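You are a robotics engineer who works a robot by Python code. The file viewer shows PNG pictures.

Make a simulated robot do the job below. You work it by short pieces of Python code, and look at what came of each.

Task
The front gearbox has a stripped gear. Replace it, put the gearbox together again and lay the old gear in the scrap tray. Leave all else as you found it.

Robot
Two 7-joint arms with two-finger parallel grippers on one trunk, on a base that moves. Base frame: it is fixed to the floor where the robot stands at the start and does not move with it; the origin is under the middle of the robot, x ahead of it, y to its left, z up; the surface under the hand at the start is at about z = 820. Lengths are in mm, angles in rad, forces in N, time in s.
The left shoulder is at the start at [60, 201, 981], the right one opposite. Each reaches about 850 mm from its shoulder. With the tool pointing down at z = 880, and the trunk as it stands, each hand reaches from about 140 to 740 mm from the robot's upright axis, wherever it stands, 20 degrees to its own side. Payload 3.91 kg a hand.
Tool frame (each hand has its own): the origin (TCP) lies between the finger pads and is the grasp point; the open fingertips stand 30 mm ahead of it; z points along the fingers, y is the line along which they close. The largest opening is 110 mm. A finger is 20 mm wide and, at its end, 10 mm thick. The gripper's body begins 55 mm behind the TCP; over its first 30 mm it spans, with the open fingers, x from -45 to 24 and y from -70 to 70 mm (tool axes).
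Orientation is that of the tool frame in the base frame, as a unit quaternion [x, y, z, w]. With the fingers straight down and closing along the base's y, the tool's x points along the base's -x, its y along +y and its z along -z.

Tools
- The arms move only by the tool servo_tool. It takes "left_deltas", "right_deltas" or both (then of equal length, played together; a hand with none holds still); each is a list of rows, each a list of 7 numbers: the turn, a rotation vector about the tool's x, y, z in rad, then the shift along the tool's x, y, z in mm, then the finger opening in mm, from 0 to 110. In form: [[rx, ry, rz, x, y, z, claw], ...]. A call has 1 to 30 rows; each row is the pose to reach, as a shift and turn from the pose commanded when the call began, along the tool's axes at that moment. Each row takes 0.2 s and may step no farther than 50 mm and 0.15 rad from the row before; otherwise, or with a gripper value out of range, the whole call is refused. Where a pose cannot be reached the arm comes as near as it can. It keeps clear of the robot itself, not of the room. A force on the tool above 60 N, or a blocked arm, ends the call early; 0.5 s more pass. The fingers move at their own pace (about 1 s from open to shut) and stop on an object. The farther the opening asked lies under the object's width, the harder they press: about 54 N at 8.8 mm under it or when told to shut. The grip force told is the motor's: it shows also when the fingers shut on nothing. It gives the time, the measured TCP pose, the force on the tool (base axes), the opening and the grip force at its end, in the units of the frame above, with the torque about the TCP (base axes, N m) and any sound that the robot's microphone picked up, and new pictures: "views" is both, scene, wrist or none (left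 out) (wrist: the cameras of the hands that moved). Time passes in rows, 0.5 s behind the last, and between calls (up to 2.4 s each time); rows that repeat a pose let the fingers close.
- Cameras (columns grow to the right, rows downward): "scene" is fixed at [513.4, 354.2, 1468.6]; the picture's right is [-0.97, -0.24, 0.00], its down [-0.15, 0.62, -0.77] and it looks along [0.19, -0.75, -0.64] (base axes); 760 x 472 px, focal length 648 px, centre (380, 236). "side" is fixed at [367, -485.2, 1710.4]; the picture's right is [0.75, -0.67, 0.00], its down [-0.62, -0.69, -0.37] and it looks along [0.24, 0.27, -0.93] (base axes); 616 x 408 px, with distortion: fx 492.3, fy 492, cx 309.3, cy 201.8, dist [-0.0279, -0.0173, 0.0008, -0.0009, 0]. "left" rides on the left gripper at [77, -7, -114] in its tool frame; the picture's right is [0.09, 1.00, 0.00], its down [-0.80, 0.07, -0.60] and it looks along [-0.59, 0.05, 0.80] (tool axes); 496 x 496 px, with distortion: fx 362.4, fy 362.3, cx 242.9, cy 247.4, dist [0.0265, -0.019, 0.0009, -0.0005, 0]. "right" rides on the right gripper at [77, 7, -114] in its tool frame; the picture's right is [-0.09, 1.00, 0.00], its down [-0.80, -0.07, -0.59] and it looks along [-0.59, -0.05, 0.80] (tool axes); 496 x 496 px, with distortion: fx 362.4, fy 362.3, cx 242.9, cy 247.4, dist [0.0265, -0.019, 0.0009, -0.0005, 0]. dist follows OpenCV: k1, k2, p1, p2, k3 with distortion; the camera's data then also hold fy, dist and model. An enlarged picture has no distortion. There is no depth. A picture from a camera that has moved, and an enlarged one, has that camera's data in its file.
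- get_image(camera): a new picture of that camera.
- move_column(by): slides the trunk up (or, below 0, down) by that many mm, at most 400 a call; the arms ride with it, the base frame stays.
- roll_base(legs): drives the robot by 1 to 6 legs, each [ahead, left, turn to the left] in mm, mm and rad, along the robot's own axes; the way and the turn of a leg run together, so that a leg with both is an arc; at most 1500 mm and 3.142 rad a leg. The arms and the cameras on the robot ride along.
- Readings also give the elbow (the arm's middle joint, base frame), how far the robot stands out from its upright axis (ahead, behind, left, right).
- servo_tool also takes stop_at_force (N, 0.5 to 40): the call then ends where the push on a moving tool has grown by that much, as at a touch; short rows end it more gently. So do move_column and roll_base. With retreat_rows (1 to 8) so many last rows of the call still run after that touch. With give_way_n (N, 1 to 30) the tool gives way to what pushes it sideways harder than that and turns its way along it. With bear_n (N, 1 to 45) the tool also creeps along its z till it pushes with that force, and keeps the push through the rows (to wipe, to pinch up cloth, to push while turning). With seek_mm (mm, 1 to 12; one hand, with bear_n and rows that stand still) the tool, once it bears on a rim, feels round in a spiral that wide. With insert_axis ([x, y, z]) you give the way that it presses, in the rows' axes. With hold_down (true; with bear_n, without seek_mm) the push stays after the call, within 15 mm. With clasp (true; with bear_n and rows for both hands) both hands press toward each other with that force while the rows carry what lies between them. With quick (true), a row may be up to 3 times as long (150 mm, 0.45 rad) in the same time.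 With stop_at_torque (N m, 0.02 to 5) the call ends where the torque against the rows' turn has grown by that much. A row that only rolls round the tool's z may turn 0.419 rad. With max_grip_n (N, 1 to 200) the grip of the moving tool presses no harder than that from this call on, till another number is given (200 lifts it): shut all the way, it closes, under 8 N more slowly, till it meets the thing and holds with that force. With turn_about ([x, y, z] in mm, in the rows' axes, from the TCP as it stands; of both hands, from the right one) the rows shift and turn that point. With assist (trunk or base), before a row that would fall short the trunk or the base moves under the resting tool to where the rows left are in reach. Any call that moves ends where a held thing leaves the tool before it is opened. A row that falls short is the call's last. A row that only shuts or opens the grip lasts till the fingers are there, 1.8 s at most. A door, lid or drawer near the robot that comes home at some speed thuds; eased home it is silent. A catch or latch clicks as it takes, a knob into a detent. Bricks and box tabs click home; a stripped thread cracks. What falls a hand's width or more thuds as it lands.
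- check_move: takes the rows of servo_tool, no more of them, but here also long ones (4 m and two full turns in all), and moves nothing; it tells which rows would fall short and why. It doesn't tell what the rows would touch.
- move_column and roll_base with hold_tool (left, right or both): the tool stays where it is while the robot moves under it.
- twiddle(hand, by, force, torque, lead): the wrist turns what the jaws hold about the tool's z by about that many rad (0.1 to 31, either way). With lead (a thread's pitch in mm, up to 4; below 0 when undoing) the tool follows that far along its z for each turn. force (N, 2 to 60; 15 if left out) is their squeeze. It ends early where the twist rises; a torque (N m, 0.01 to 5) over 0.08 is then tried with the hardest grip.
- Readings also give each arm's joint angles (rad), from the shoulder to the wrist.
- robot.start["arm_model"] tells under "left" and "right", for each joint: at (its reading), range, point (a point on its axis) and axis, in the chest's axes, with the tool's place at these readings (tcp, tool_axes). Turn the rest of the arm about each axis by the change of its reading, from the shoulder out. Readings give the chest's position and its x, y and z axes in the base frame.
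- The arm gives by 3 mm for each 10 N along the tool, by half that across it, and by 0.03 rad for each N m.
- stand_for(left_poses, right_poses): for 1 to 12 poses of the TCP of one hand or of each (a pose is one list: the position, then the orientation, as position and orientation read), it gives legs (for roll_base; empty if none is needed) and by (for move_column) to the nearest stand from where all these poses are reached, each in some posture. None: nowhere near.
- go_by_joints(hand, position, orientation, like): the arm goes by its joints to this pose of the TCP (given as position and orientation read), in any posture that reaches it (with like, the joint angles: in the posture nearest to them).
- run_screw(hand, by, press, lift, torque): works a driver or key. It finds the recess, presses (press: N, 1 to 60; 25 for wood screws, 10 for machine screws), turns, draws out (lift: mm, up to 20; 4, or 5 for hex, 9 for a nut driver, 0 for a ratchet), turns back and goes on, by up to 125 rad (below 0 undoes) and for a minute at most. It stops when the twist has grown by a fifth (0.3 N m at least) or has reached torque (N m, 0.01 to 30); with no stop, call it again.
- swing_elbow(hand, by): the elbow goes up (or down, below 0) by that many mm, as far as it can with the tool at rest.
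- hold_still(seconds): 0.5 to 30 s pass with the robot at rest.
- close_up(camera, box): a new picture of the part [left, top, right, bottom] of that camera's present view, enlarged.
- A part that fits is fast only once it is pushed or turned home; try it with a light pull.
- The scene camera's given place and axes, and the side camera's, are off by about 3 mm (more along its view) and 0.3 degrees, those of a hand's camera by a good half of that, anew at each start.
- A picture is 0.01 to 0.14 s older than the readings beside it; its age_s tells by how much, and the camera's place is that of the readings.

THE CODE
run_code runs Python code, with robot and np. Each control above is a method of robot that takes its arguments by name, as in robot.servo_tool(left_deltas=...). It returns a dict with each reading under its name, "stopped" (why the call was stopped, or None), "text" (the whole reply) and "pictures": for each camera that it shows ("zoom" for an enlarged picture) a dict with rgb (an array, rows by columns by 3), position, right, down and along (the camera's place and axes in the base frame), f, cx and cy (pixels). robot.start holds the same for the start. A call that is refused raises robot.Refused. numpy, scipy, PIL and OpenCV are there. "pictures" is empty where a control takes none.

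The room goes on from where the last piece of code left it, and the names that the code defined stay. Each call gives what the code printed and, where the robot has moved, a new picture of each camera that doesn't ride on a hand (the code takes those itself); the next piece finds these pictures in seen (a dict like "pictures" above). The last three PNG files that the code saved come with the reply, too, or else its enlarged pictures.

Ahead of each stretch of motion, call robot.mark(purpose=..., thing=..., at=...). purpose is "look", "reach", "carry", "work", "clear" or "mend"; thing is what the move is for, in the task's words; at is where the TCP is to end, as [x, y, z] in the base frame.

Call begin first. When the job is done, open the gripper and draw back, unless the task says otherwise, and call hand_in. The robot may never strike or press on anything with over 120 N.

Request:
begin()

```text
The code runs in /workdir/runs/start0.
t: 0.0
left_position: [441.8, 54.8, 1030.0]
left_orientation: [0.0, 1.0, 0.0, -0.001]
left_wrist_force: [-0.3, -0.2, -1.1]
left_torque: [-0.02, 0.02, -0.02]
left_opening: 110.1
left_finger_force: 0.2
left_joint angles: [-0.607, 0.463, -0.108, 1.482, -0.262, 1.381, 0.579]
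left_elbow: [183.8, 224.7, 1292.6]
right_position: [373.3, -366.0, 991.1]
right_orientation: [0.0, 1.0, 0.001, -0.001]
right_wrist_force: [0.0, -0.8, 0.4]
right_torque: [0.01, -0.04, 0.01]
right_opening: 110.0
right_finger_force: 0.1
right_joint angles: [0.106, 0.059, -0.152, 1.766, -0.347, 1.243, -0.157]
right_elbow: [81.8, -319.8, 1298.4]
trunk travel left (down, up): [-425.0, 165.0]
robot x, y, heading: [1.1, -0.1, 0.001]
stands out: [494.0, 287.0, 297.0, 436.0]
chest position: [1.4, -0.7, 980.4]
chest axes: [[1.0, 0.0, -0.0015], [0.0, 1.0, 0.0007], [0.0015, -0.0007, 1.0]]
at 0 s; pictures: scene, side
```

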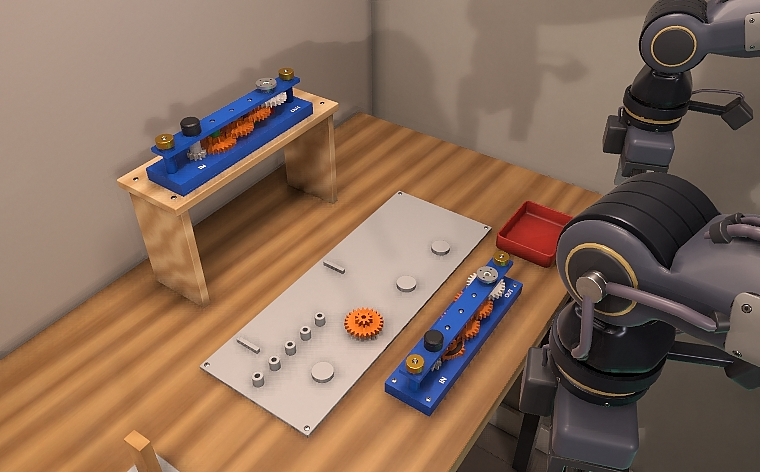

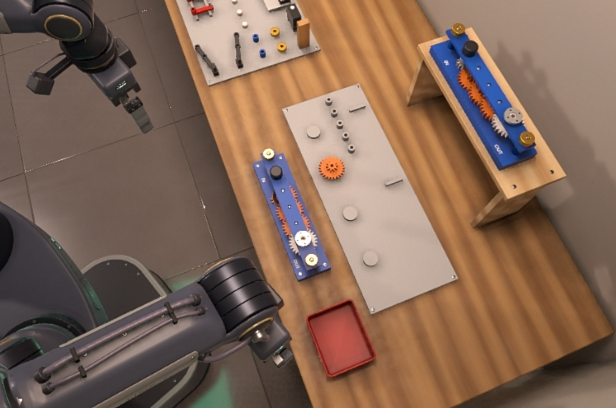

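```python
print(robot.start.keys())
print(robot.start['arm_model'])
from PIL import Image
def save(p,name):
    Image.fromarray(np.asarray(p['rgb']).astype(np.uint8)).save(name)
r=robot.close_up(camera='scene',box=[370,240,540,420]); z1=r['pictures']['zoom']; save(z1,'a.png'); print({k:v for k,v in z1.items() if k!='rgb'}, z1['rgb'].shape)
r=robot.close_up(camera='scene',box=[130,55,330,205]); z2=r['pictures']['zoom']; save(z2,'b.png')
r=robot.close_up(camera='side',box=[230,135,360,290]); z3=r['pictures']['zoom']; save(z3,'c.png')
print(r['text'])
```

```text
dict_keys(['stopped', 'text', 't', 'left_position', 'left_orientation', 'left_wrist_force', 'left_torque', 'left_opening', 'left_finger_force', 'left_joint angles', 'left_elbow', 'right_position', 'right_orientation', 'right_wrist_force', 'right_torque', 'right_opening', 'right_finger_force', 'right_joint angles', 'right_elbow', 'trunk travel left (down, up)', 'robot x, y, heading', 'stands out', 'chest position', 'chest axes', 'pictures', 'arm_model'])
{'left': {'at': [-0.60685, 0.46286, -0.10821, 1.48109, -0.26145, 1.38003, 0.57893], 'range': [[-2.25147, 2.25147], [-1.46608, 2.05949], [-2.56563, 2.56563], [0.03491, 2.6529], [-2.86234, 2.86234], [-2.00713, 2.00713], [-3.00197, 3.00197]], 'point': [[58.8, 146.8, -151.0], [58.6, 202.1, 0.2], [95.6, 209.0, 94.3], [182.1, 225.2, 314.0], [264.2, 171.5, 295.2], [438.6, 57.5, 255.4], [438.7, 57.4, 185.4]], 'axis': [[-0.0014, 0.3436, 0.9391], [0.5707, 0.7714, -0.2814], [-0.3654, -0.0683, -0.9284], [0.488, 0.8352, -0.2535], [-0.8222, 0.5374, 0.1876], [0.5471, 0.837, 0.0004], [-0.002, 0.0008, 1.0]], 'slides': [False, False, False, False, False, False, False], 'tcp': [439.0, 57.3, 50.4], 'tool_axes': [[-1.0, -0.0001, -0.002], [-0.0001, 1.0, -0.0008], [0.002, -0.0008, -1.0]]},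 'right': {'at': [0.10594, 0.06004, -0.15237, 1.7661, -0.34802, 1.24233, -0.15656], 'range': [[-2.25147, 2.25147], [-1.46608, 2.05949], [-2.56563, 2.56563], [0.03491, 2.6529], [-2.86234, 2.86234], [-2.00713, 2.00713], [-3.00197, 3.00197]], 'point': [[58.8, -145.6, -150.8], [58.6, -200.7, 0.4], [64.5, -236.0, 95.3], [78.3, -318.2, 316.8], [171.7, -333.0, 284.8], [370.2, -364.3, 216.7], [370.3, -364.4, 146.7]], 'axis': [[0.0014, 0.3423, -0.9396], [0.1052, 0.9343, 0.3405], [0.0583, -0.3476, 0.9358], [0.2546, 0.9116, 0.3227], [0.9356, -0.1478, -0.3206], [0.1559, 0.9878, -0.0004], [0.0019, -0.0007, -1.0]], 'slides': [False, False, False, False, False, False, False], 'tcp': [370.6, -364.5, 11.7], 'tool_axes': [[-1.0, 0.0, -0.0019], [0.0, 1.0, -0.0007], [0.0019, -0.0007, -1.0]]}}
{'position': array([ 513.4,  354.2, 1468.6]), 'right': array([-0.9703, -0.2419,  0.    ]), 'down': array([-0.154 ,  0.6178, -0.7711]), 'along': array([ 0.1865, -0.7482, -0.6367]), 'f': 1700.3, 'cx': 183.3, 'cy': -10.5, 'age_s': 0.091} (472, 760, 3)
2.64 times; it has an f, cx and cy of its own
at 0 s; pictures: a.png, b.png, c.png
```

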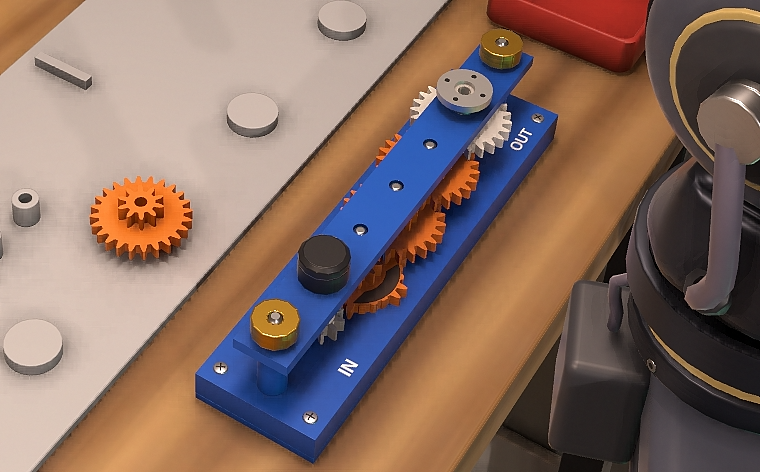

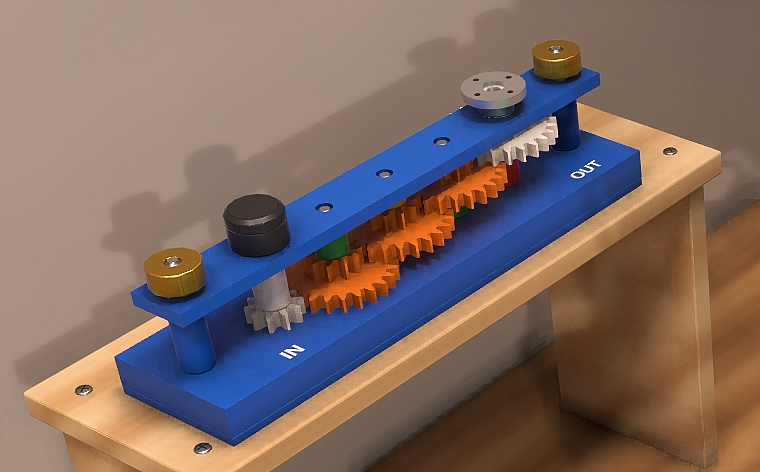

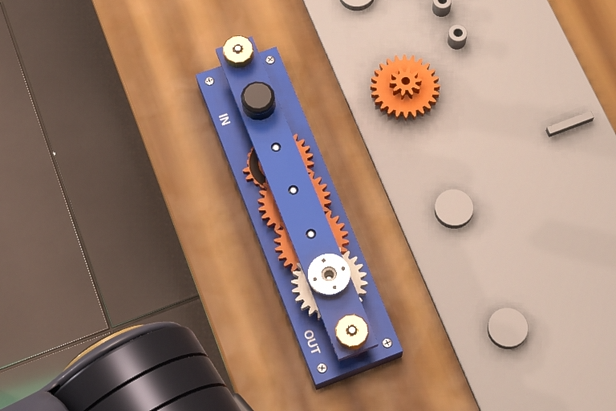

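```python
def zoom(cam,box,name=None):
    r=robot.close_up(camera=cam,box=box); z=r['pictures']['zoom']
    if name: save(z,name)
    return z
z4=zoom('scene',[390,310,500,400],'a.png')
z5=zoom('scene',[430,245,540,335],'b.png')
z6=zoom('scene',[140,95,265,175],'c.png')
```

```text
at 0 s; pictures: a.png, b.png, c.png
```

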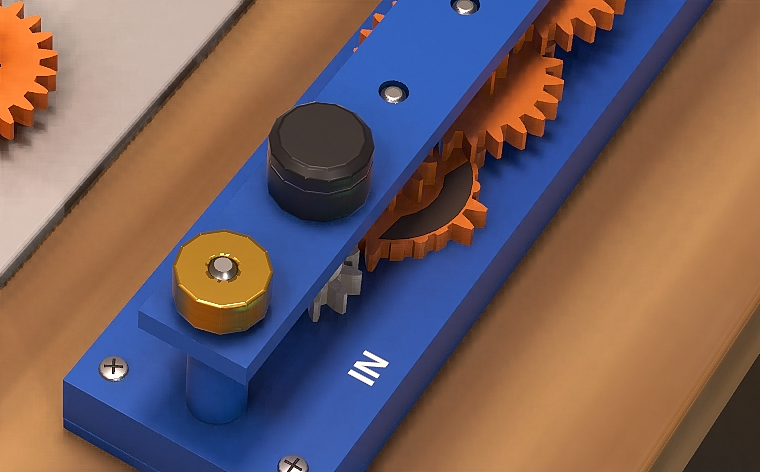

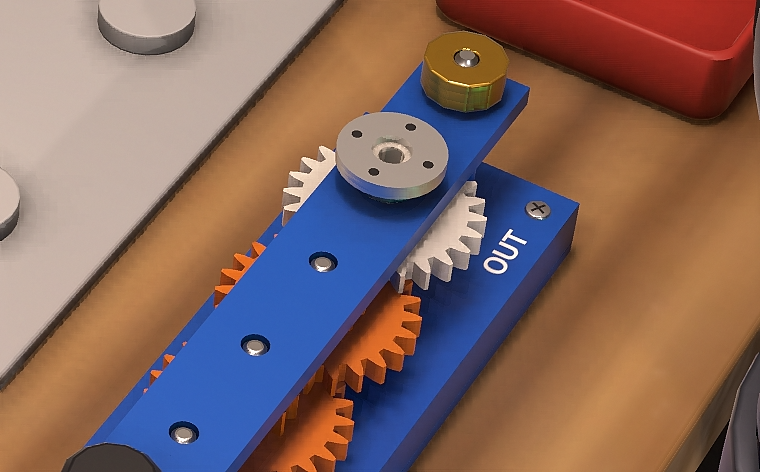

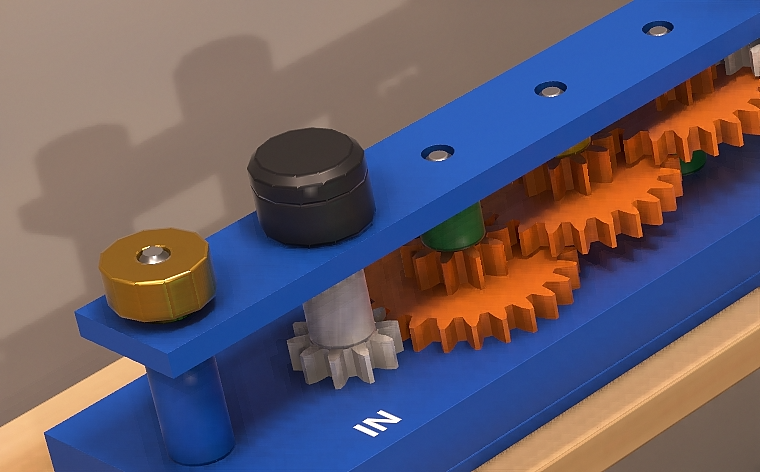

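```python
z7=zoom('scene',[220,290,400,410],'a.png')
z8=zoom('side',[175,0,335,100],'b.png')
z9=zoom('side',[420,15,560,190],'c.png')
```

```text
at 0 s; pictures: a.png, b.png, c.png
```

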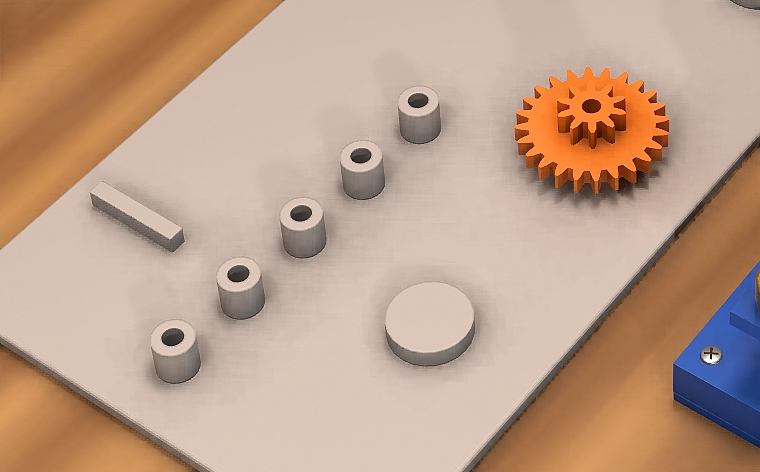

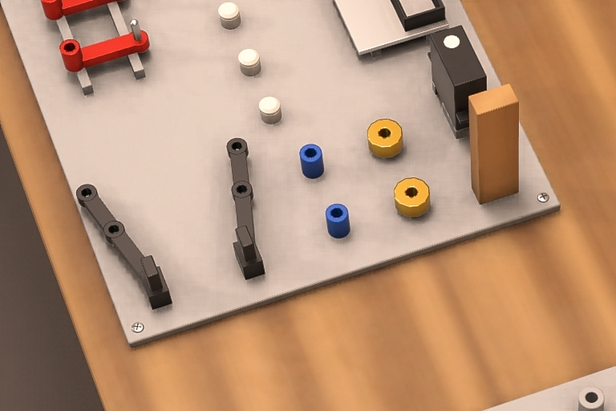

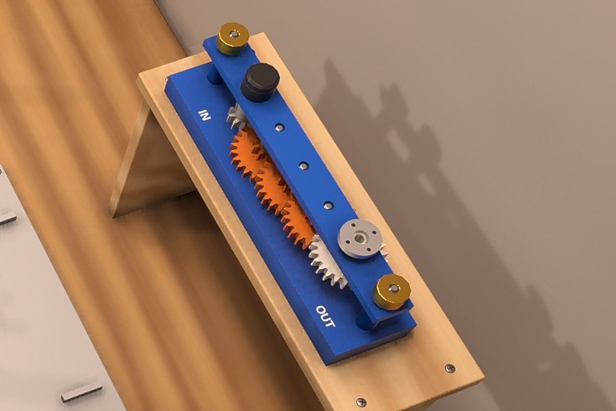

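```python
L0=robot.get_image(camera='left')['pictures']['left']; save(L0,'a.png')
R0=robot.get_image(camera='right')['pictures']['right']; save(R0,'b.png')
z=zoom('scene',[205,65,325,145],'c.png')
print({k:v for k,v in L0.items() if k!='rgb'})
print({k:v for k,v in robot.start['pictures']['side'].items() if k!='rgb'})
print({k:v for k,v in robot.start['pictures']['scene'].items() if k!='rgb'})
```

```text
{'position': array([ 365.4,   48.7, 1143.5]), 'right': array([-0.0876,  0.9961,  0.0012]), 'down': array([0.8012, 0.0698, 0.5943]), 'along': array([ 0.5919,  0.0529, -0.8042]), 'f': 362.4, 'cx': 242.9, 'cy': 247.4, 'fy': 362.3, 'dist': array([ 0.0265, -0.019 ,  0.0009, -0.0005,  0.    ]), 'model': 'radial', 'age_s': 0.102}
{'position': array([ 367. , -485.2, 1710.4]), 'right': array([ 0.7455, -0.6665,  0.    ]), 'down': array([-0.6204, -0.6939, -0.3655]), 'along': array([ 0.2436,  0.2725, -0.9308]), 'f': 492.3, 'cx': 309.3, 'cy': 201.8, 'fy': 492.0, 'dist': array([-0.0279, -0.0173,  0.0008, -0.0009,  0.    ]), 'model': 'radial', 'age_s': 0.114}
{'position': array([ 513.4,  354.2, 1468.6]), 'right': array([-0.9703, -0.2419,  0.    ]), 'down': array([-0.154 ,  0.6178, -0.7711]), 'along': array([ 0.1865, -0.7482, -0.6367]), 'f': 648.4, 'cx': 380.0, 'cy': 236.0, 'age_s': 0.091}
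at 0 s; pictures: a.png, b.png, c.png
```

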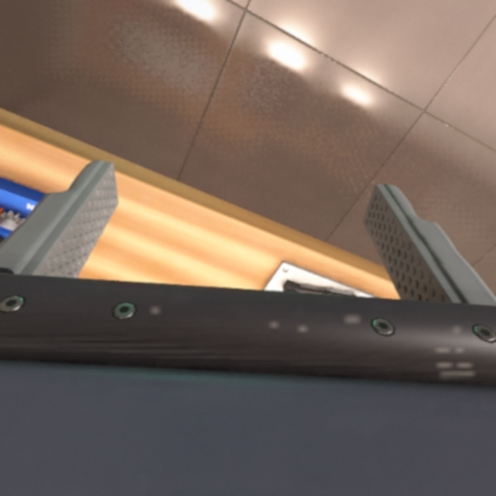

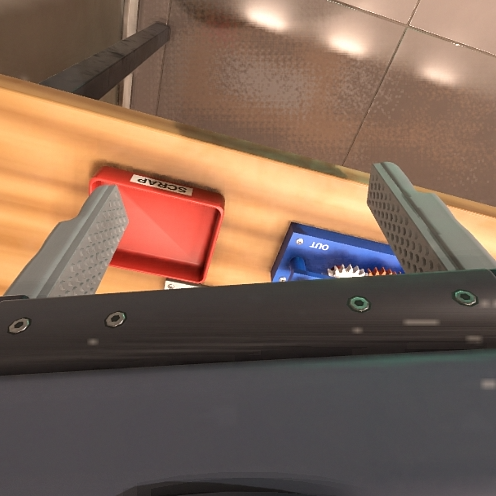

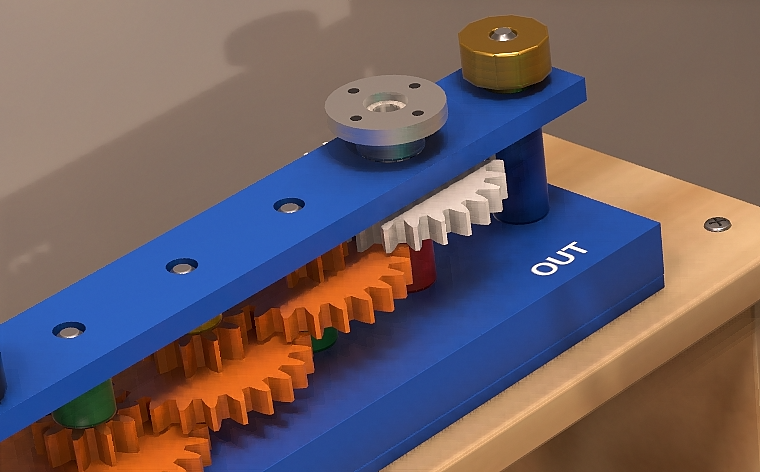

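```python
import cv2
from scipy.spatial.transform import Rotation as Rot
from scipy.optimize import least_squares
def camR(p):
    R=np.array([p['right'],p['down'],p['along']],float)
    U,S,Vt=np.linalg.svd(R); return U@Vt
def ray(p,u,v):
    fy=p.get('fy',p['f'])
    if 'dist' in p and p['dist'] is not None:
        K=np.array([[p['f'],0,p['cx']],[0,fy,p['cy']],[0,0,1]])
        x,y=cv2.undistortPoints(np.array([[[u,v]]],float),K,np.array(p['dist'],float))[0,0]
    else:
        x=(u-p['cx'])/p['f']; y=(v-p['cy'])/fy
    d=camR(p).T@np.array([x,y,1.]); return np.array(p['position'],float), d/np.linalg.norm(d)
def proj(p,X):
    X=np.atleast_2d(np.array(X,float)); c=(X-np.array(p['position']))@camR(p).T
    x=c[:,0]/c[:,2]; y=c[:,1]/c[:,2]
    if 'dist' in p and p['dist'] is not None:
        k1,k2,p1,p2,k3=p['dist']; r2=x*x+y*y; f=1+k1*r2+k2*r2**2+k3*r2**3
        x,y=x*f+2*p1*x*y+p2*(r2+2*x*x), y*f+p1*(r2+2*y*y)+2*p2*x*y
    o=np.stack([p['f']*x+p['cx'],p.get('fy',p['f'])*y+p['cy']],1)
    return o[0] if len(o)==1 else o
def onz(p,u,v,z):
    o,d=ray(p,u,v); return o+d*(z-o[2])/d[2]
def tri(*obs):
    A=np.zeros((3,3));b=np.zeros(3); rs=[]
    for p,u,v in obs:
        o,d=ray(p,u,v); M=np.eye(3)-np.outer(d,d); A+=M;b+=M@o; rs.append((o,M))
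    X=np.linalg.solve(A,b); return X,[round(float(np.linalg.norm(M@(X-o))),2) for o,M in rs]
np.set_printoptions(precision=2,suppress=True,linewidth=150)
s1=zoom('side',[235,140,335,210],'a.png')
s2=zoom('side',[250,212,350,282],'b.png')
rz=zoom('right',[260,200,410,300],'c.png')
for nm,a,b in [('nutIN',(275,317),(237,48)),('knob',(323,255),(258,97)),('p1',(360,230),(275,147)),('p2',(396,185),(293,190)),('p3',(430,144),(311,234)),('fl',(464,89),(329,274)),('nutOUT',(501,42),(351,330)),('spare',(141,201),(405,81)),('scrA',(220,367),(270,60)),('scrB',(310,417),(209,81)),('scrC',(538,118),(322,368)),('pad2',(252,111),(454,207)),('pad3',(342,17),(508,326)),('tube',(25,197),(457,35))]:
    print(nm,*tri((z1,*a),(z3,*b)))
```

```text
nutIN [ 590.39 -120.4   888.26] [0.26, 0.26]
knob [ 576.48 -159.68  889.22] [0.24, 0.24]
p1 [ 563.99 -191.28  875.48] [0.23, 0.23]
p2 [ 552.09 -223.89  875.83] [0.06, 0.06]
p3 [ 540.15 -256.    875.55] [0.12, 0.12]
fl [ 528.33 -287.9   886.44] [0.15, 0.15]
nutOUT [ 513.73 -326.22  888.16] [0.08, 0.08]
spare [ 674.51 -206.35  851.26] [0.24, 0.24]
scrA [ 614.95 -123.78  841.85] [0.37, 0.37]
scrB [ 570.1  -106.83  841.69] [0.28, 0.28]
scrC [ 489.07 -323.83  842.08] [0.5, 0.5]
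pad2 [ 637.98 -298.07  836.47] [0.03, 0.03]
pad3 [ 604.88 -386.34  836.88] [0.53, 0.53]
tube [ 733.03 -201.7   843.4 ] [1.07, 1.07]
at 0 s; pictures: a.png, b.png, c.png
```

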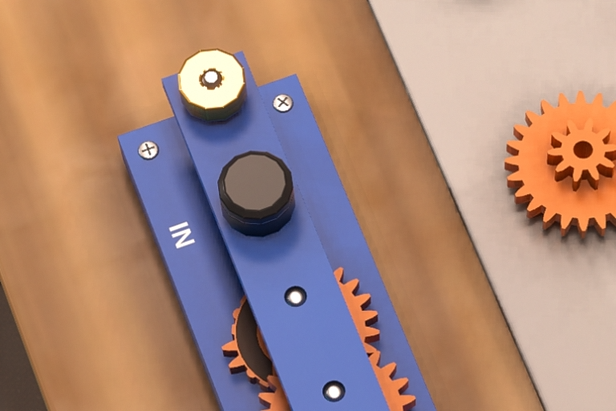

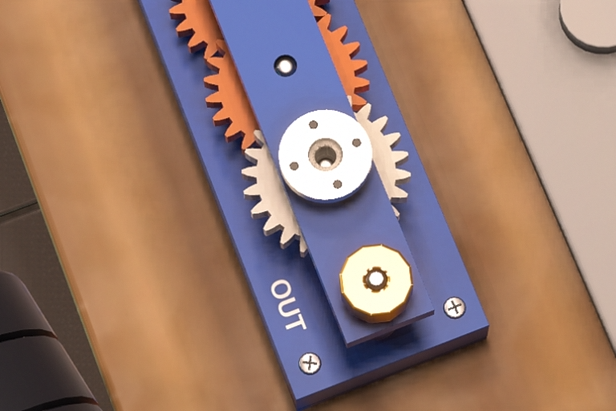

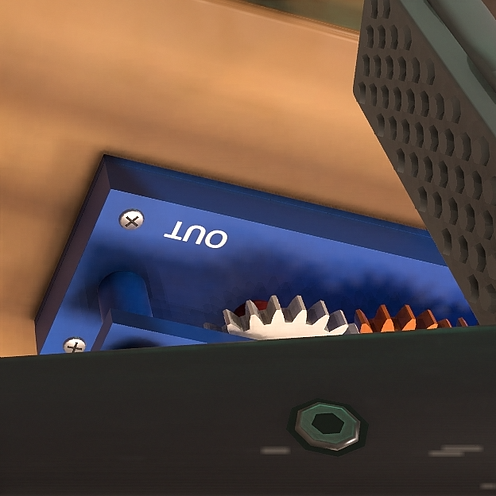

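```python
SC=robot.start['pictures']['scene']; SD=robot.start['pictures']['side']
O=np.array([552.06,-223.6,0]); a_=np.array([513.73-590.39,-326.22+120.4,0]); a_/=np.linalg.norm(a_)
b_=np.array([-a_[1],a_[0],0])  # away from the robot
print(a_,b_,np.degrees(np.arctan2(b_[1],b_[0])))
def loc(X): X=np.array(X,float); return np.array([(X-O)@a_,(X-O)@b_,X[2]])
def wld(s,t,z): return O+a_*s+b_*t+np.array([0,0,z])
for nm,a,b in [('plate c1',(206,364),(357,87)),('plate c2',(307,429),(286,110)),('plate c3',(487,229),(373,310)),('plate c4',(400,194),(454,277)),('pad1',(322,371),(313,131)),('pad2',(406,282),(350,213)),('pad3',(440,246),(370,258)),('bar1',(248,344),(357,108)),('bar2',(334,265),(394,182)),('t1',(258,377),(328,100)),('t5',(320,316),(351,148))]:
    X,e=tri((SC,*a),(SD,*b)); print(nm,X,loc(X),e)
for uv in [(190,75),(205,115),(240,205),(312,400)]: print('edge',loc(onz(SD,*uv,822)))
for uv in [(307,316),(352,300),(376,358),(328,378)]: print('tray',loc(onz(SD,*uv,842)))
zoom('scene',[415,320,455,360],'a.png'); zoom('scene',[240,65,300,115],'b.png'); zoom('scene',[165,110,235,170],'c.png');
```

```text
[-0.35 -0.94  0.  ] [ 0.94 -0.35  0.  ] -20.428418863493533
plate c1 [848.86 -99.57 830.16] [-219.82  234.85  830.16] [1.41, 1.41]
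plate c2 [698.   -42.19 829.37] [-220.95   73.44  829.37] [0.17, 0.17]
plate c3 [ 543.28 -456.08  828.35] [220.93  72.91 828.35] [1.31, 1.31]
plate c4 [ 695.29 -512.44  829.72] [220.68 235.04 829.72] [0.51, 0.51]
pad1 [ 704.25 -119.62  836.69] [-150.56  106.32  836.69] [0.35, 0.35]
pad2 [ 637.96 -297.79  837.21] [ 39.54 106.39 837.21] [0.25, 0.25]
pad3 [ 604.81 -385.72  837.9 ] [133.52 106.02 837.9 ] [0.34, 0.34]
bar1 [ 809.46 -139.11  835.06] [-169.02  211.72  835.06] [0.63, 0.63]
bar2 [ 746.66 -308.06  836.35] [ 11.22 211.84 836.35] [0.74, 0.74]
t1 [774.23 -88.2  842.26] [-204.43  160.94  842.26] [0.44, 0.44]
t5 [ 732.64 -200.87  842.95] [-84.33 161.29 842.95] [0.68, 0.68]
edge [-384.34  -87.92  822.  ]
edge [-275.95  -86.72  822.  ]
edge [-57.79 -82.25 822.  ]
edge [319.87 -81.09 822.  ]
tray [189.47 -39.32 842.  ]
tray [192.49  44.46 842.  ]
tray [297.49  43.82 842.  ]
tray [297.44 -43.74 842.  ]
at 0 s; pictures: a.png, b.png, c.png
```

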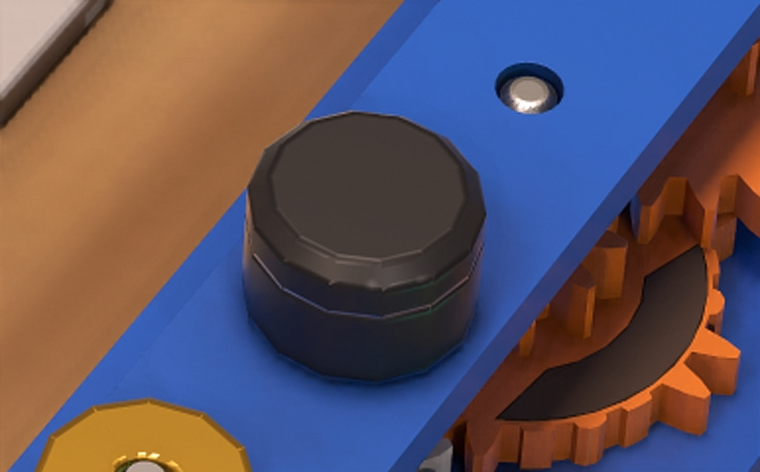

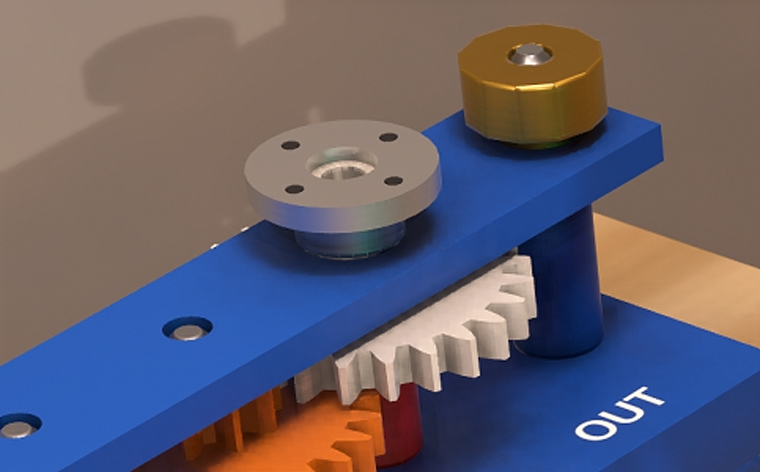

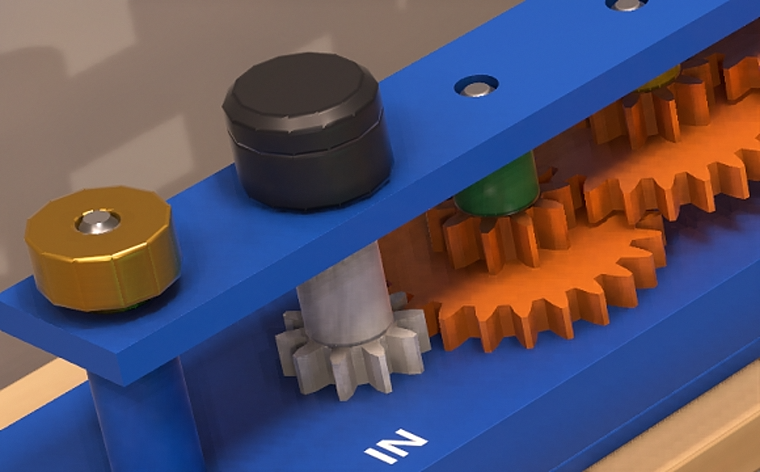

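```python
def circ(c,r,n=72):
    th=np.linspace(0,2*np.pi,n); return np.array(c)+np.stack([r*np.cos(th),r*np.sin(th),0*th],1)
def overlay(p,curves,name,scale=1):
    im=np.ascontiguousarray(np.asarray(p['rgb']).astype(np.uint8)).copy()
    if scale!=1: im=cv2.resize(im,None,fx=scale,fy=scale,interpolation=cv2.INTER_CUBIC)
    for c in curves:
        uv=(np.atleast_2d(proj(p,c))+0.5)*scale-0.5
        if len(uv)==1: cv2.circle(im,tuple(int(round(x*16)) for x in uv[0]),32,(0,255,0),-1,cv2.LINE_AA,4)
        else: cv2.polylines(im,[np.round(uv*16).astype(np.int32)],False,(0,255,0),1,cv2.LINE_AA,4)
    Image.fromarray(im).save(name)
# bridge corners
for nm,a,b in [('brIN front',(z4,246,369),(s1,162,78)),('brIN back',(z4,139,310),(s1,242,51)),('brOUT front',(z5,529,87),(s2,346,342))]:
    X,e=tri(a,b); print(nm,loc(X),e)
print('nut width',np.linalg.norm(onz(z4,173,268,888)-onz(z4,273,268,888)))
print('knob width',np.linalg.norm(onz(z4,267,148,887)-onz(z4,374,148,887)))
print('flange width',np.linalg.norm(onz(z5,336,152,886.4)-onz(z5,448,152,886.4)))
print('spare OD',np.linalg.norm(onz(z7,514,125,845)-onz(z7,670,125,845)), 'pinion',np.linalg.norm(onz(z7,557,106,851)-onz(z7,628,106,851)),'hole',np.linalg.norm(onz(z7,582,106,851)-onz(z7,602,106,851)))
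def Rtool(yaw):  # yaw about base z, 0: tool x = -X
    return Rot.from_euler('z',yaw)*Rot.from_quat([0,1,0,0])
YAW=np.arctan2(b_[1],b_[0])+np.pi/2
print(YAW,Rtool(YAW).as_matrix())
poses=[list(wld(s,t,z))+list(Rtool(YAW).as_quat()) for s,t,z in [(110,0,908),(-110,0,908),(-79,212,870),(-79,212,950),(-150,106,868),(133,106,868),(244,0,870),(-34,0,874)]]
print(robot.stand_for(right_poses=poses)['text'])
for uv in [(135,258),(175,280),(205,330),(215,380)]: print('base',onz(SD,*uv,250))
zoom('side',[100,60,180,140],'a.png'); zoom('right',[340,140,490,290],'b.png');
```

```text
brIN front [-121.75  -13.53  875.32] [0.09, 0.09]
brIN back [-121.5    14.04  875.5 ] [0.06, 0.06]
brOUT front [121.49 -13.91 876.39] [0.29, 0.29]
nut width 21.73678002816709
knob width 24.13450263088161
flange width 28.121601284083237
spare OD 51.63477671107969 pinion 23.45674145660614 hole 6.607532799199198
1.2142531566504164 [[-0.35 -0.94  0.  ]
 [-0.94  0.35  0.  ]
 [-0.    0.   -1.  ]]
legs: [[225.0, 0.0, 0.0]]
by: 0.0
base [228.59 160.03 250.  ]
base [279.98  23.03 250.  ]
base [ 257.87 -153.94  250.  ]
base [ 195.   -281.61  250.  ]
at 0 s; pictures: scene, side, a.png, b.png
```

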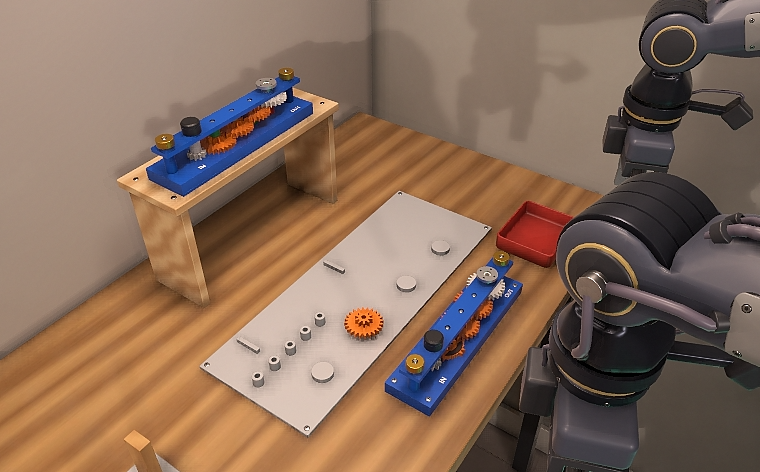

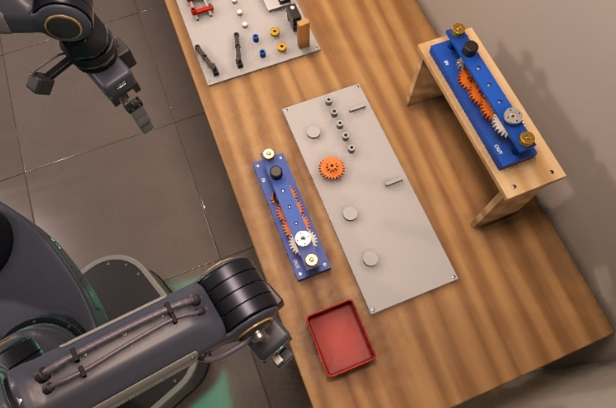

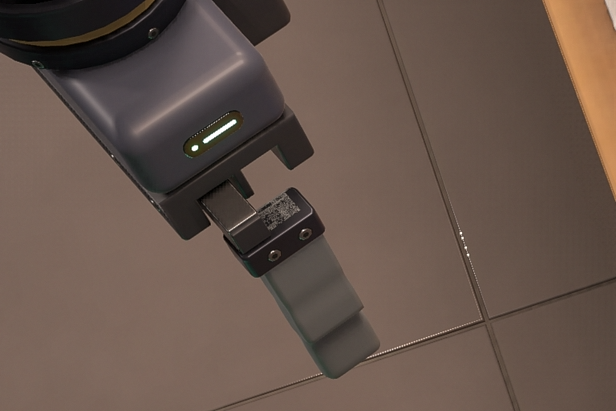

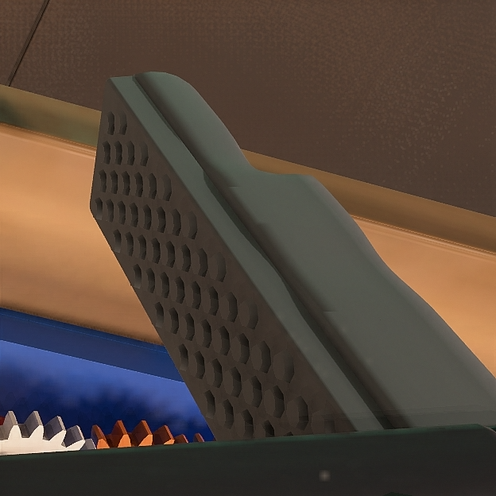

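```python
LOG=[]
ST={'r':robot.start}
def show(r,extra=True):
    q=Rot.from_quat(r['right_orientation']); e=(q*Rtool(YAW).inv()).as_rotvec()
    print('t',r['t'],'loc',loc(r['right_position']),'rot(a,b,z) deg',np.degrees([e@a_,e@b_,e[2]]),'F(a,b,z)',np.array([np.dot(r['right_wrist_force'],a_),np.dot(r['right_wrist_force'],b_),r['right_wrist_force'][2]]),'T',r['right_torque'],'open',r['right_opening'],'grip',r['right_finger_force'],'stopped',r['stopped'])
def upd(r,quiet=False):
    ST['r']=r; LOG.append({k:v for k,v in r.items() if k!='pictures'})
    if not quiet: show(r)
    return r
robot.mark(purpose='reach',thing='front gearbox',at=[543,-366,991])
r=upd(robot.roll_base(legs=[[170,0,0]],hold_tool='left'))
print(r['text'])
def wrist(name=None):
    r=robot.get_image(camera='right'); p=r['pictures']['right']; p['tcp']=(np.array(ST['r']['right_position'],float),np.array(ST['r']['right_orientation'],float))
    if name: save(p,name)
    return p
R1=wrist('a.png'); print({k:v for k,v in R1.items() if k!='rgb'})
```

```text
t 4.0 loc [132.92  42.51 990.8 ] rot(a,b,z) deg [ -0.17  -0.03 -69.23] F(a,b,z) [-1.11  0.12 -0.7 ] T [-0.02, -0.03, 0.02] open 110.0 grip 0.1 stopped None
t: 4.0
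left_position: [441.5, 57.0, 1029.4]
left_orientation: [-0.002, 1.0, 0.001, -0.001]
left_wrist_force: [-0.2, 0.2, 0.2]
left_torque: [0.03, 0.0, 0.03]
left_opening: 110.1
left_finger_force: 0.0
left_joint angles: [-0.812, 0.096, 0.003, 1.965, -0.244, 1.347, 0.901]
left_elbow: [249.9, 296.1, 1304.0]
right_position: [545.5, -363.0, 990.8]
right_orientation: [-0.003, 1.0, 0.001, -0.001]
right_wrist_force: [0.5, 1.0, -0.7]
right_torque: [-0.02, -0.03, 0.02]
right_opening: 110.0
right_finger_force: 0.1
right_joint angles: [0.106, 0.061, -0.152, 1.765, -0.347, 1.244, -0.157]
right_elbow: [253.2, -316.3, 1299.3]
trunk travel left (down, up): [-425.0, 165.0]
robot x, y, heading: [171.6, -1.3, 0.003]
stands out: [419.0, 287.0, 368.0, 436.0]
chest position: [172.5, 0.2, 980.6]
chest axes: [[1.0, 0.0052, -0.0012], [-0.0052, 1.0, 0.0006], [0.0012, -0.0005, 1.0]]
{'position': array([ 469.7, -357.1, 1106.1]), 'right': array([0.08, 1.  , 0.  ]), 'down': array([ 0.8 , -0.07,  0.59]), 'along': array([ 0.59, -0.05, -0.81]), 'f': 362.4, 'cx': 242.9, 'cy': 247.4, 'fy': 362.3, 'dist': array([ 0.03, -0.02,  0.  , -0.  ,  0.  ]), 'model': 'radial', 'age_s': 0.087, 'tcp': (array([ 545.5, -363. ,  990.8]), array([-0.,  1.,  0., -0.]))}
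at 4 s; pictures: scene, side, a.png
```

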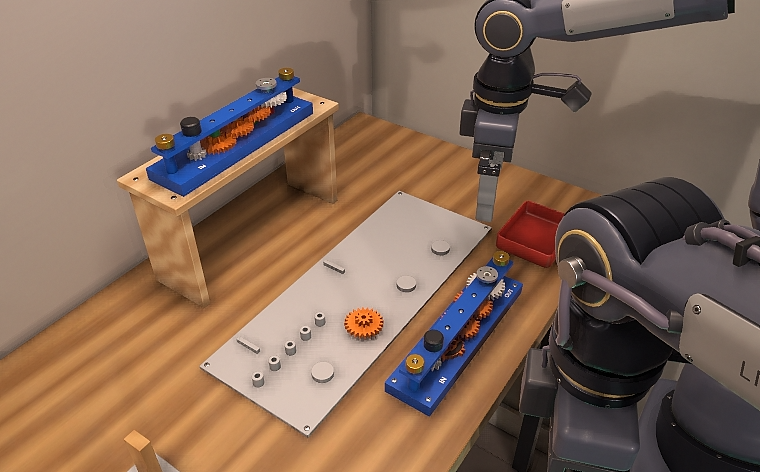

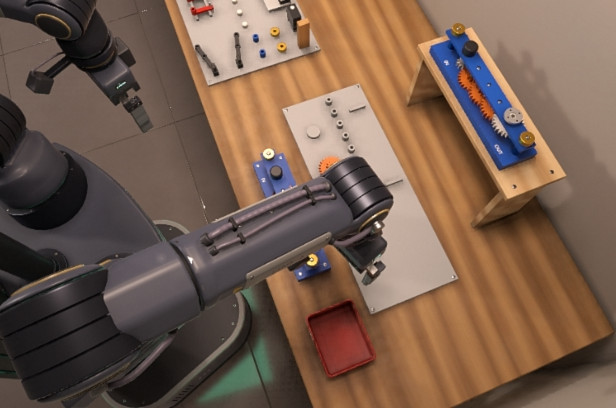

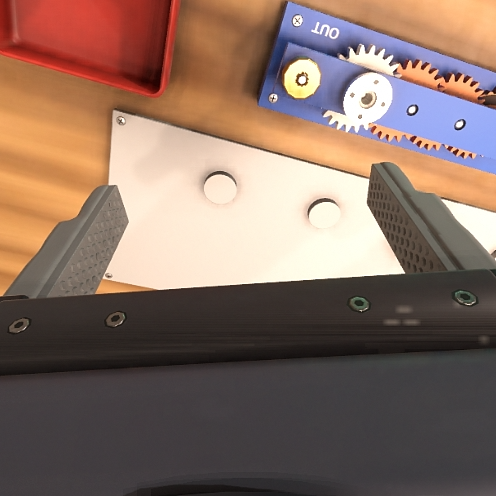

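```python
def wz(box,name=None):
    p=zoom('right',box,name); p['tcp']=(np.array(ST['r']['right_position'],float),np.array(ST['r']['right_orientation'],float)); return p
R1a=wz([255,5,395,145],'a.png'); R1b=wz([350,30,490,170],'b.png'); R1c=wz([100,100,250,250],'c.png')
np.set_printoptions(precision=4); print({k:v for k,v in R1a.items() if k!='rgb'}); np.set_printoptions(precision=2)
for X in [(513.73,-326.22,888.16),(489.07,-323.83,842.08),(540.15,-256,875.55),(552.09,-223.89,875.83)]: print(proj(R1a,X),proj(R1b,X))
```

```text
{'position': array([ 469.7, -357.1, 1106.1]), 'right': array([0.0838, 0.9965, 0.0021]), 'down': array([ 0.8021, -0.0687,  0.5933]), 'along': array([ 0.5914, -0.0481, -0.805 ]), 'f': 1289.7, 'cx': -43.2, 'cy': 858.2, 'age_s': 0.087, 'tcp': (array([ 545.5, -363. ,  990.8]), array([-0.003,  1.   ,  0.001, -0.001]))}
[176.12 238.4 ] [-159.42  149.68]
[155.31  26.61] [-180.26  -62.35]
[572.51 352.35] [237.43 263.76]
[745.12 406.8 ] [410.24 318.28]
at 4 s; pictures: a.png, b.png, c.png
```

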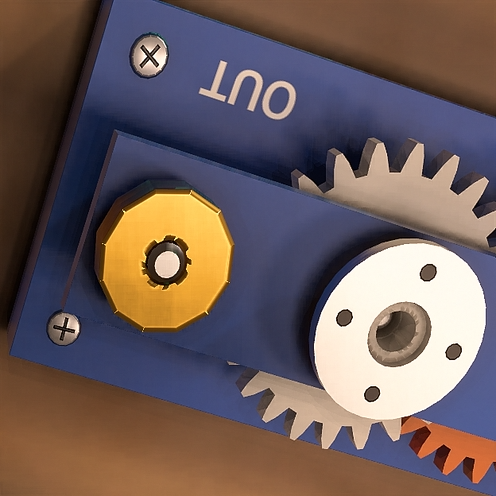

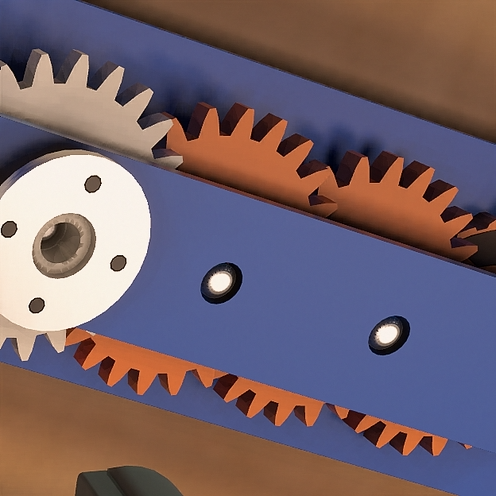

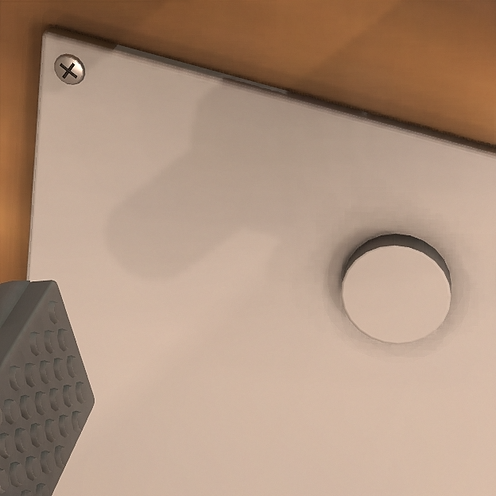

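```python
def toolpose(p): return p['tcp'][0],Rot.from_quat(p['tcp'][1]).as_matrix()
R0['tcp']=(np.array(robot.start['right_position'],float),np.array(robot.start['right_orientation'],float)); rz['tcp']=R0['tcp']
for p in (R0,R1):
    t,R=toolpose(p); np.set_printoptions(precision=4); print(R.T@(p['position']-t)); print(camR(p)@R); np.set_printoptions(precision=2)
fa=wz([355,150,425,220]); fb=wz([75,170,145,240])
t,R=toolpose(R1)
def fing(op,t,R):
    out=[]
    for sg in (1,-1):
        out.append(np.array([t+R@np.array(v) for v in [(10,sg*op/2,0),(10,sg*op/2,30),(-10,sg*op/2,30),(-10,sg*op/2,0)]]))
        out.append(np.array([t+R@np.array(v) for v in [(10,sg*op/2,30),(10,sg*(op/2+10),30),(10,sg*(op/2+10),10)]]))
    return out
overlay(fa,fing(110,t,R),'a.png',1.5); overlay(fb,fing(110,t,R),'b.png',1.5)
```

```text
[  77.328     6.828  -113.9321]
[[-0.089   0.996   0.0016]
 [-0.7998 -0.0705 -0.5962]
 [-0.5937 -0.0544  0.8029]]
[  75.993     6.5858 -115.1357]
[[-0.0898  0.996  -0.0003]
 [-0.8004 -0.0723 -0.595 ]
 [-0.5927 -0.0532  0.8037]]
at 4 s; pictures: a.png, b.png
```

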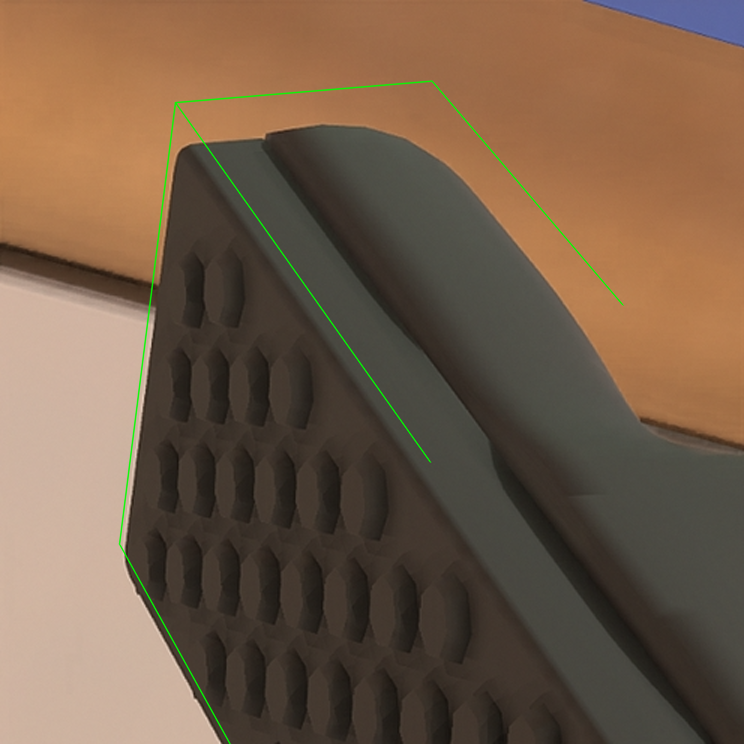

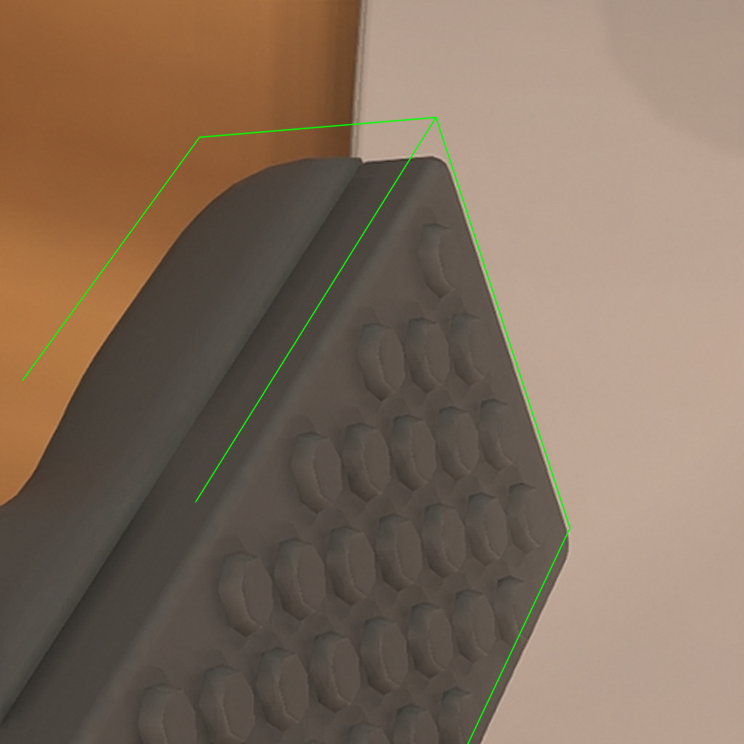

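```python
r=robot.get_image(camera='right'); print(r.keys(), r['text']); p=r['pictures']['right']; np.set_printoptions(precision=4); print(p['position'],camR(p)); np.set_printoptions(precision=2)
print(robot.check_move(right_deltas=[[0,0,0,0,0,0,110]]))
OBS=[]  # (kind,pic,feature,u,v,sigma)
def add(kind,p,d,sg=1.2):
    for k,(u,v) in d.items(): OBS.append((kind,{kk:vv for kk,vv in p.items() if kk!='rgb'},k,u,v,sg))
add('scene',z5,dict(sOUT=(466,57),p2=(255,346),p3=(323,262),scrC=(538,208),fO=(411,127),fN=(428,164),fI=(373,171),fF=(357,134)))
add('scene',z4,dict(sIN=(223,264),p1=(394,92),scrA=(114,367)))
add('scene',z1,dict(scrB=(310,417),pad2=(252,111),pad3=(342,17),spare=(141,201)))
add('scene',SC,dict(c3=(487,229),c1=(206,364),c2=(307,429),c4=(400,194),pad1=(322,371)),1.0)
add('side',s2,dict(sOUT=(376,279),p3=(285,65),scrC=(310,363),scrD=(455,307),fI=(313,125),fF=(357,143),fO=(337,184),fN=(294,166)))
add('side',s1,dict(sIN=(211,77),p1=(296,296),p2=(334,391),scrA=(283,102),scrB=(148,150),spare=(582,149)))
add('side',z3,dict(pad2=(454,207),pad3=(508,326)))
add('side',SD,dict(c3=(373,310),c1=(357,87),c2=(286,110),c4=(454,277),pad1=(313,131)),1.0)
add('h0',rz,dict(scrC=(131,219)))
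add('h1',R1a,dict(sOUT=(166,264),scrC=(149,54),scrD=(63,327),fN=(428,272),fI=(453,351),fF=(372,394),fO=(344,317)))
add('h1',R1b,dict(p2=(388,335),p3=(221,282)))
add('h1',R1c,dict(c3=(69,68),pad3=(396,294)))
def corr(p,d):
    # d: rotvec(3) and shift(3) in the camera's own axes
    q={k:v for k,v in p.items()}; R=camR(p); Rn=Rot.from_rotvec(d[:3]).as_matrix().T@R
    q['position']=np.array(p['position'],float)+R.T@d[3:]; q['right'],q['down'],q['along']=Rn; return q
CAL={'scene':np.zeros(6),'side':np.zeros(6),'hand':np.zeros(6)}; PTS={}
def ba(verbose=True,extra=None):
    names=sorted({o[2] for o in OBS if sum(1 for q in OBS if q[2]==o[2])>1}); obs=[o for o in OBS if o[2] in names]
    views=sorted({o[0] for o in obs if o[0].startswith('h')})
    x0=[CAL['scene'],CAL['side'],CAL['hand']]+[np.zeros(6) for v in views]
    for n in names: x0.append(tri(*[(o[1],o[3],o[4]) for o in obs if o[2]==n])[0])
    x0=np.concatenate(x0); nv=18+6*len(views)
    def f(x,det=False):
        res=[];D=[]
        for kind,p,n,u,v,sg in obs:
            if kind=='scene': q=corr(p,x[0:6])
            elif kind=='side': q=corr(p,x[6:12])
            else: i=views.index(kind); q=corr(p,x[12:18]+x[18+6*i:24+6*i])
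            j=names.index(n); e=proj(q,x[nv+3*j:nv+3*j+3])-(u,v); res+=list(e/sg); D.append((kind,n,e))
        res+=list(x[0:6]/[.004,.004,.004,2.5,2.5,4])+list(x[6:12]/[.004,.004,.004,2.5,2.5,4])+list(x[12:18]/[.003,.003,.003,1.5,1.5,2])
        for i in range(len(views)): res+=list(x[18+6*i:24+6*i]/[.0007,.0007,.0007,.15,.15,.15])
        if extra: res+=list(extra(x,{n:x[nv+3*j:nv+3*j+3] for j,n in enumerate(names)}))
        return D if det else np.array(res)
    s=least_squares(f,x0,x_scale='jac'); x=s.x
    CAL['scene'],CAL['side'],CAL['hand']=x[:6],x[6:12],x[12:18]
    cov=np.linalg.inv(s.jac.T@s.jac); sd=np.sqrt(np.diag(cov))
    for j,n in enumerate(names): PTS[n]=x[nv+3*j:nv+3*j+3]
    if verbose:
        print('cost',2*s.cost,'n',len(s.fun)-len(x))
        for k in CAL: print(k,np.degrees(CAL[k][:3]),CAL[k][3:])
        for i,v in enumerate(views): print(v,np.degrees(x[18+6*i:21+6*i]),x[21+6*i:24+6*i])
        for j,n in enumerate(names): print(n,loc(PTS[n]),sd[nv+3*j:nv+3*j+3])
        print([(k,n,e.round(1)) for k,n,e in f(x,True) if np.linalg.norm(e)>2.5])
ba()
```

```text
dict_keys(['stopped', 'text', 'taken', 'pictures']) taken
[ 469.7 -357.1 1106.1] [[ 0.0838  0.9965  0.0021]
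 [ 0.802  -0.0687  0.5933]
 [ 0.5914 -0.0481 -0.805 ]]
{'stopped': None, 'text': 'every row is in reach', 'every row is in reach': '', 'pictures': {}}
cost 14.597338940929856 n 43
scene [-0.16 -0.25  0.  ] [-1.6   1.52 -1.58]
side [-0.    0.12  0.01] [ 1.19 -0.63 -2.48]
hand [-0.1   0.09 -0.07] [-0.48 -0.71 -0.66]
h0 [-0.02  0.02  0.  ] [ 0.04  0.04 -0.01]
h1 [ 0.01 -0.01 -0.01] [-0.04 -0.05  0.  ]
c1 [-223.91  241.61  823.46] [2.65 2.38 3.44]
c2 [-224.58   77.67  822.85] [2.15 2.26 3.33]
c3 [221.    79.18 820.8 ] [1.76 1.89 3.22]
c4 [221.1  242.29 820.85] [2.37 2.57 3.53]
fF [ 67.27  14.14 880.88] [1.53 1.5  1.94]
fI [ 57.29   4.04 880.94] [1.53 1.5  1.93]
fN [ 67.32  -6.05 881.  ] [1.52 1.5  1.93]
fO [ 77.35   3.98 880.87] [1.53 1.5  1.94]
p1 [-36.21   3.98 869.24] [1.55 1.57 1.97]
p2 [ -1.84   4.02 868.98] [1.54 1.54 1.95]
p3 [ 32.7    3.95 869.15] [1.54 1.52 1.95]
pad1 [-153.76  111.24  830.11] [2.16 2.26 3.19]
pad2 [ 38.21 111.69 829.11] [1.75 1.75 2.36]
pad3 [133.82 111.77 828.74] [1.71 1.63 2.36]
sIN [-112.34    3.93  882.81] [1.56 1.62 1.98]
sOUT [108.91   4.21 881.51] [1.53 1.49 1.97]
scrA [-118.41   28.03  835.78] [1.64 1.66 2.15]
scrB [-118.41  -20.2   835.27] [1.63 1.67 2.18]
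scrC [115.15 -20.12 835.07] [1.58 1.54 2.02]
scrD [114.89  28.45 834.1 ] [1.88 1.59 4.6 ]
spare [-61.45 113.81 844.66] [1.72 1.64 2.21]
[]
at 4 s; pictures: scene, side
```

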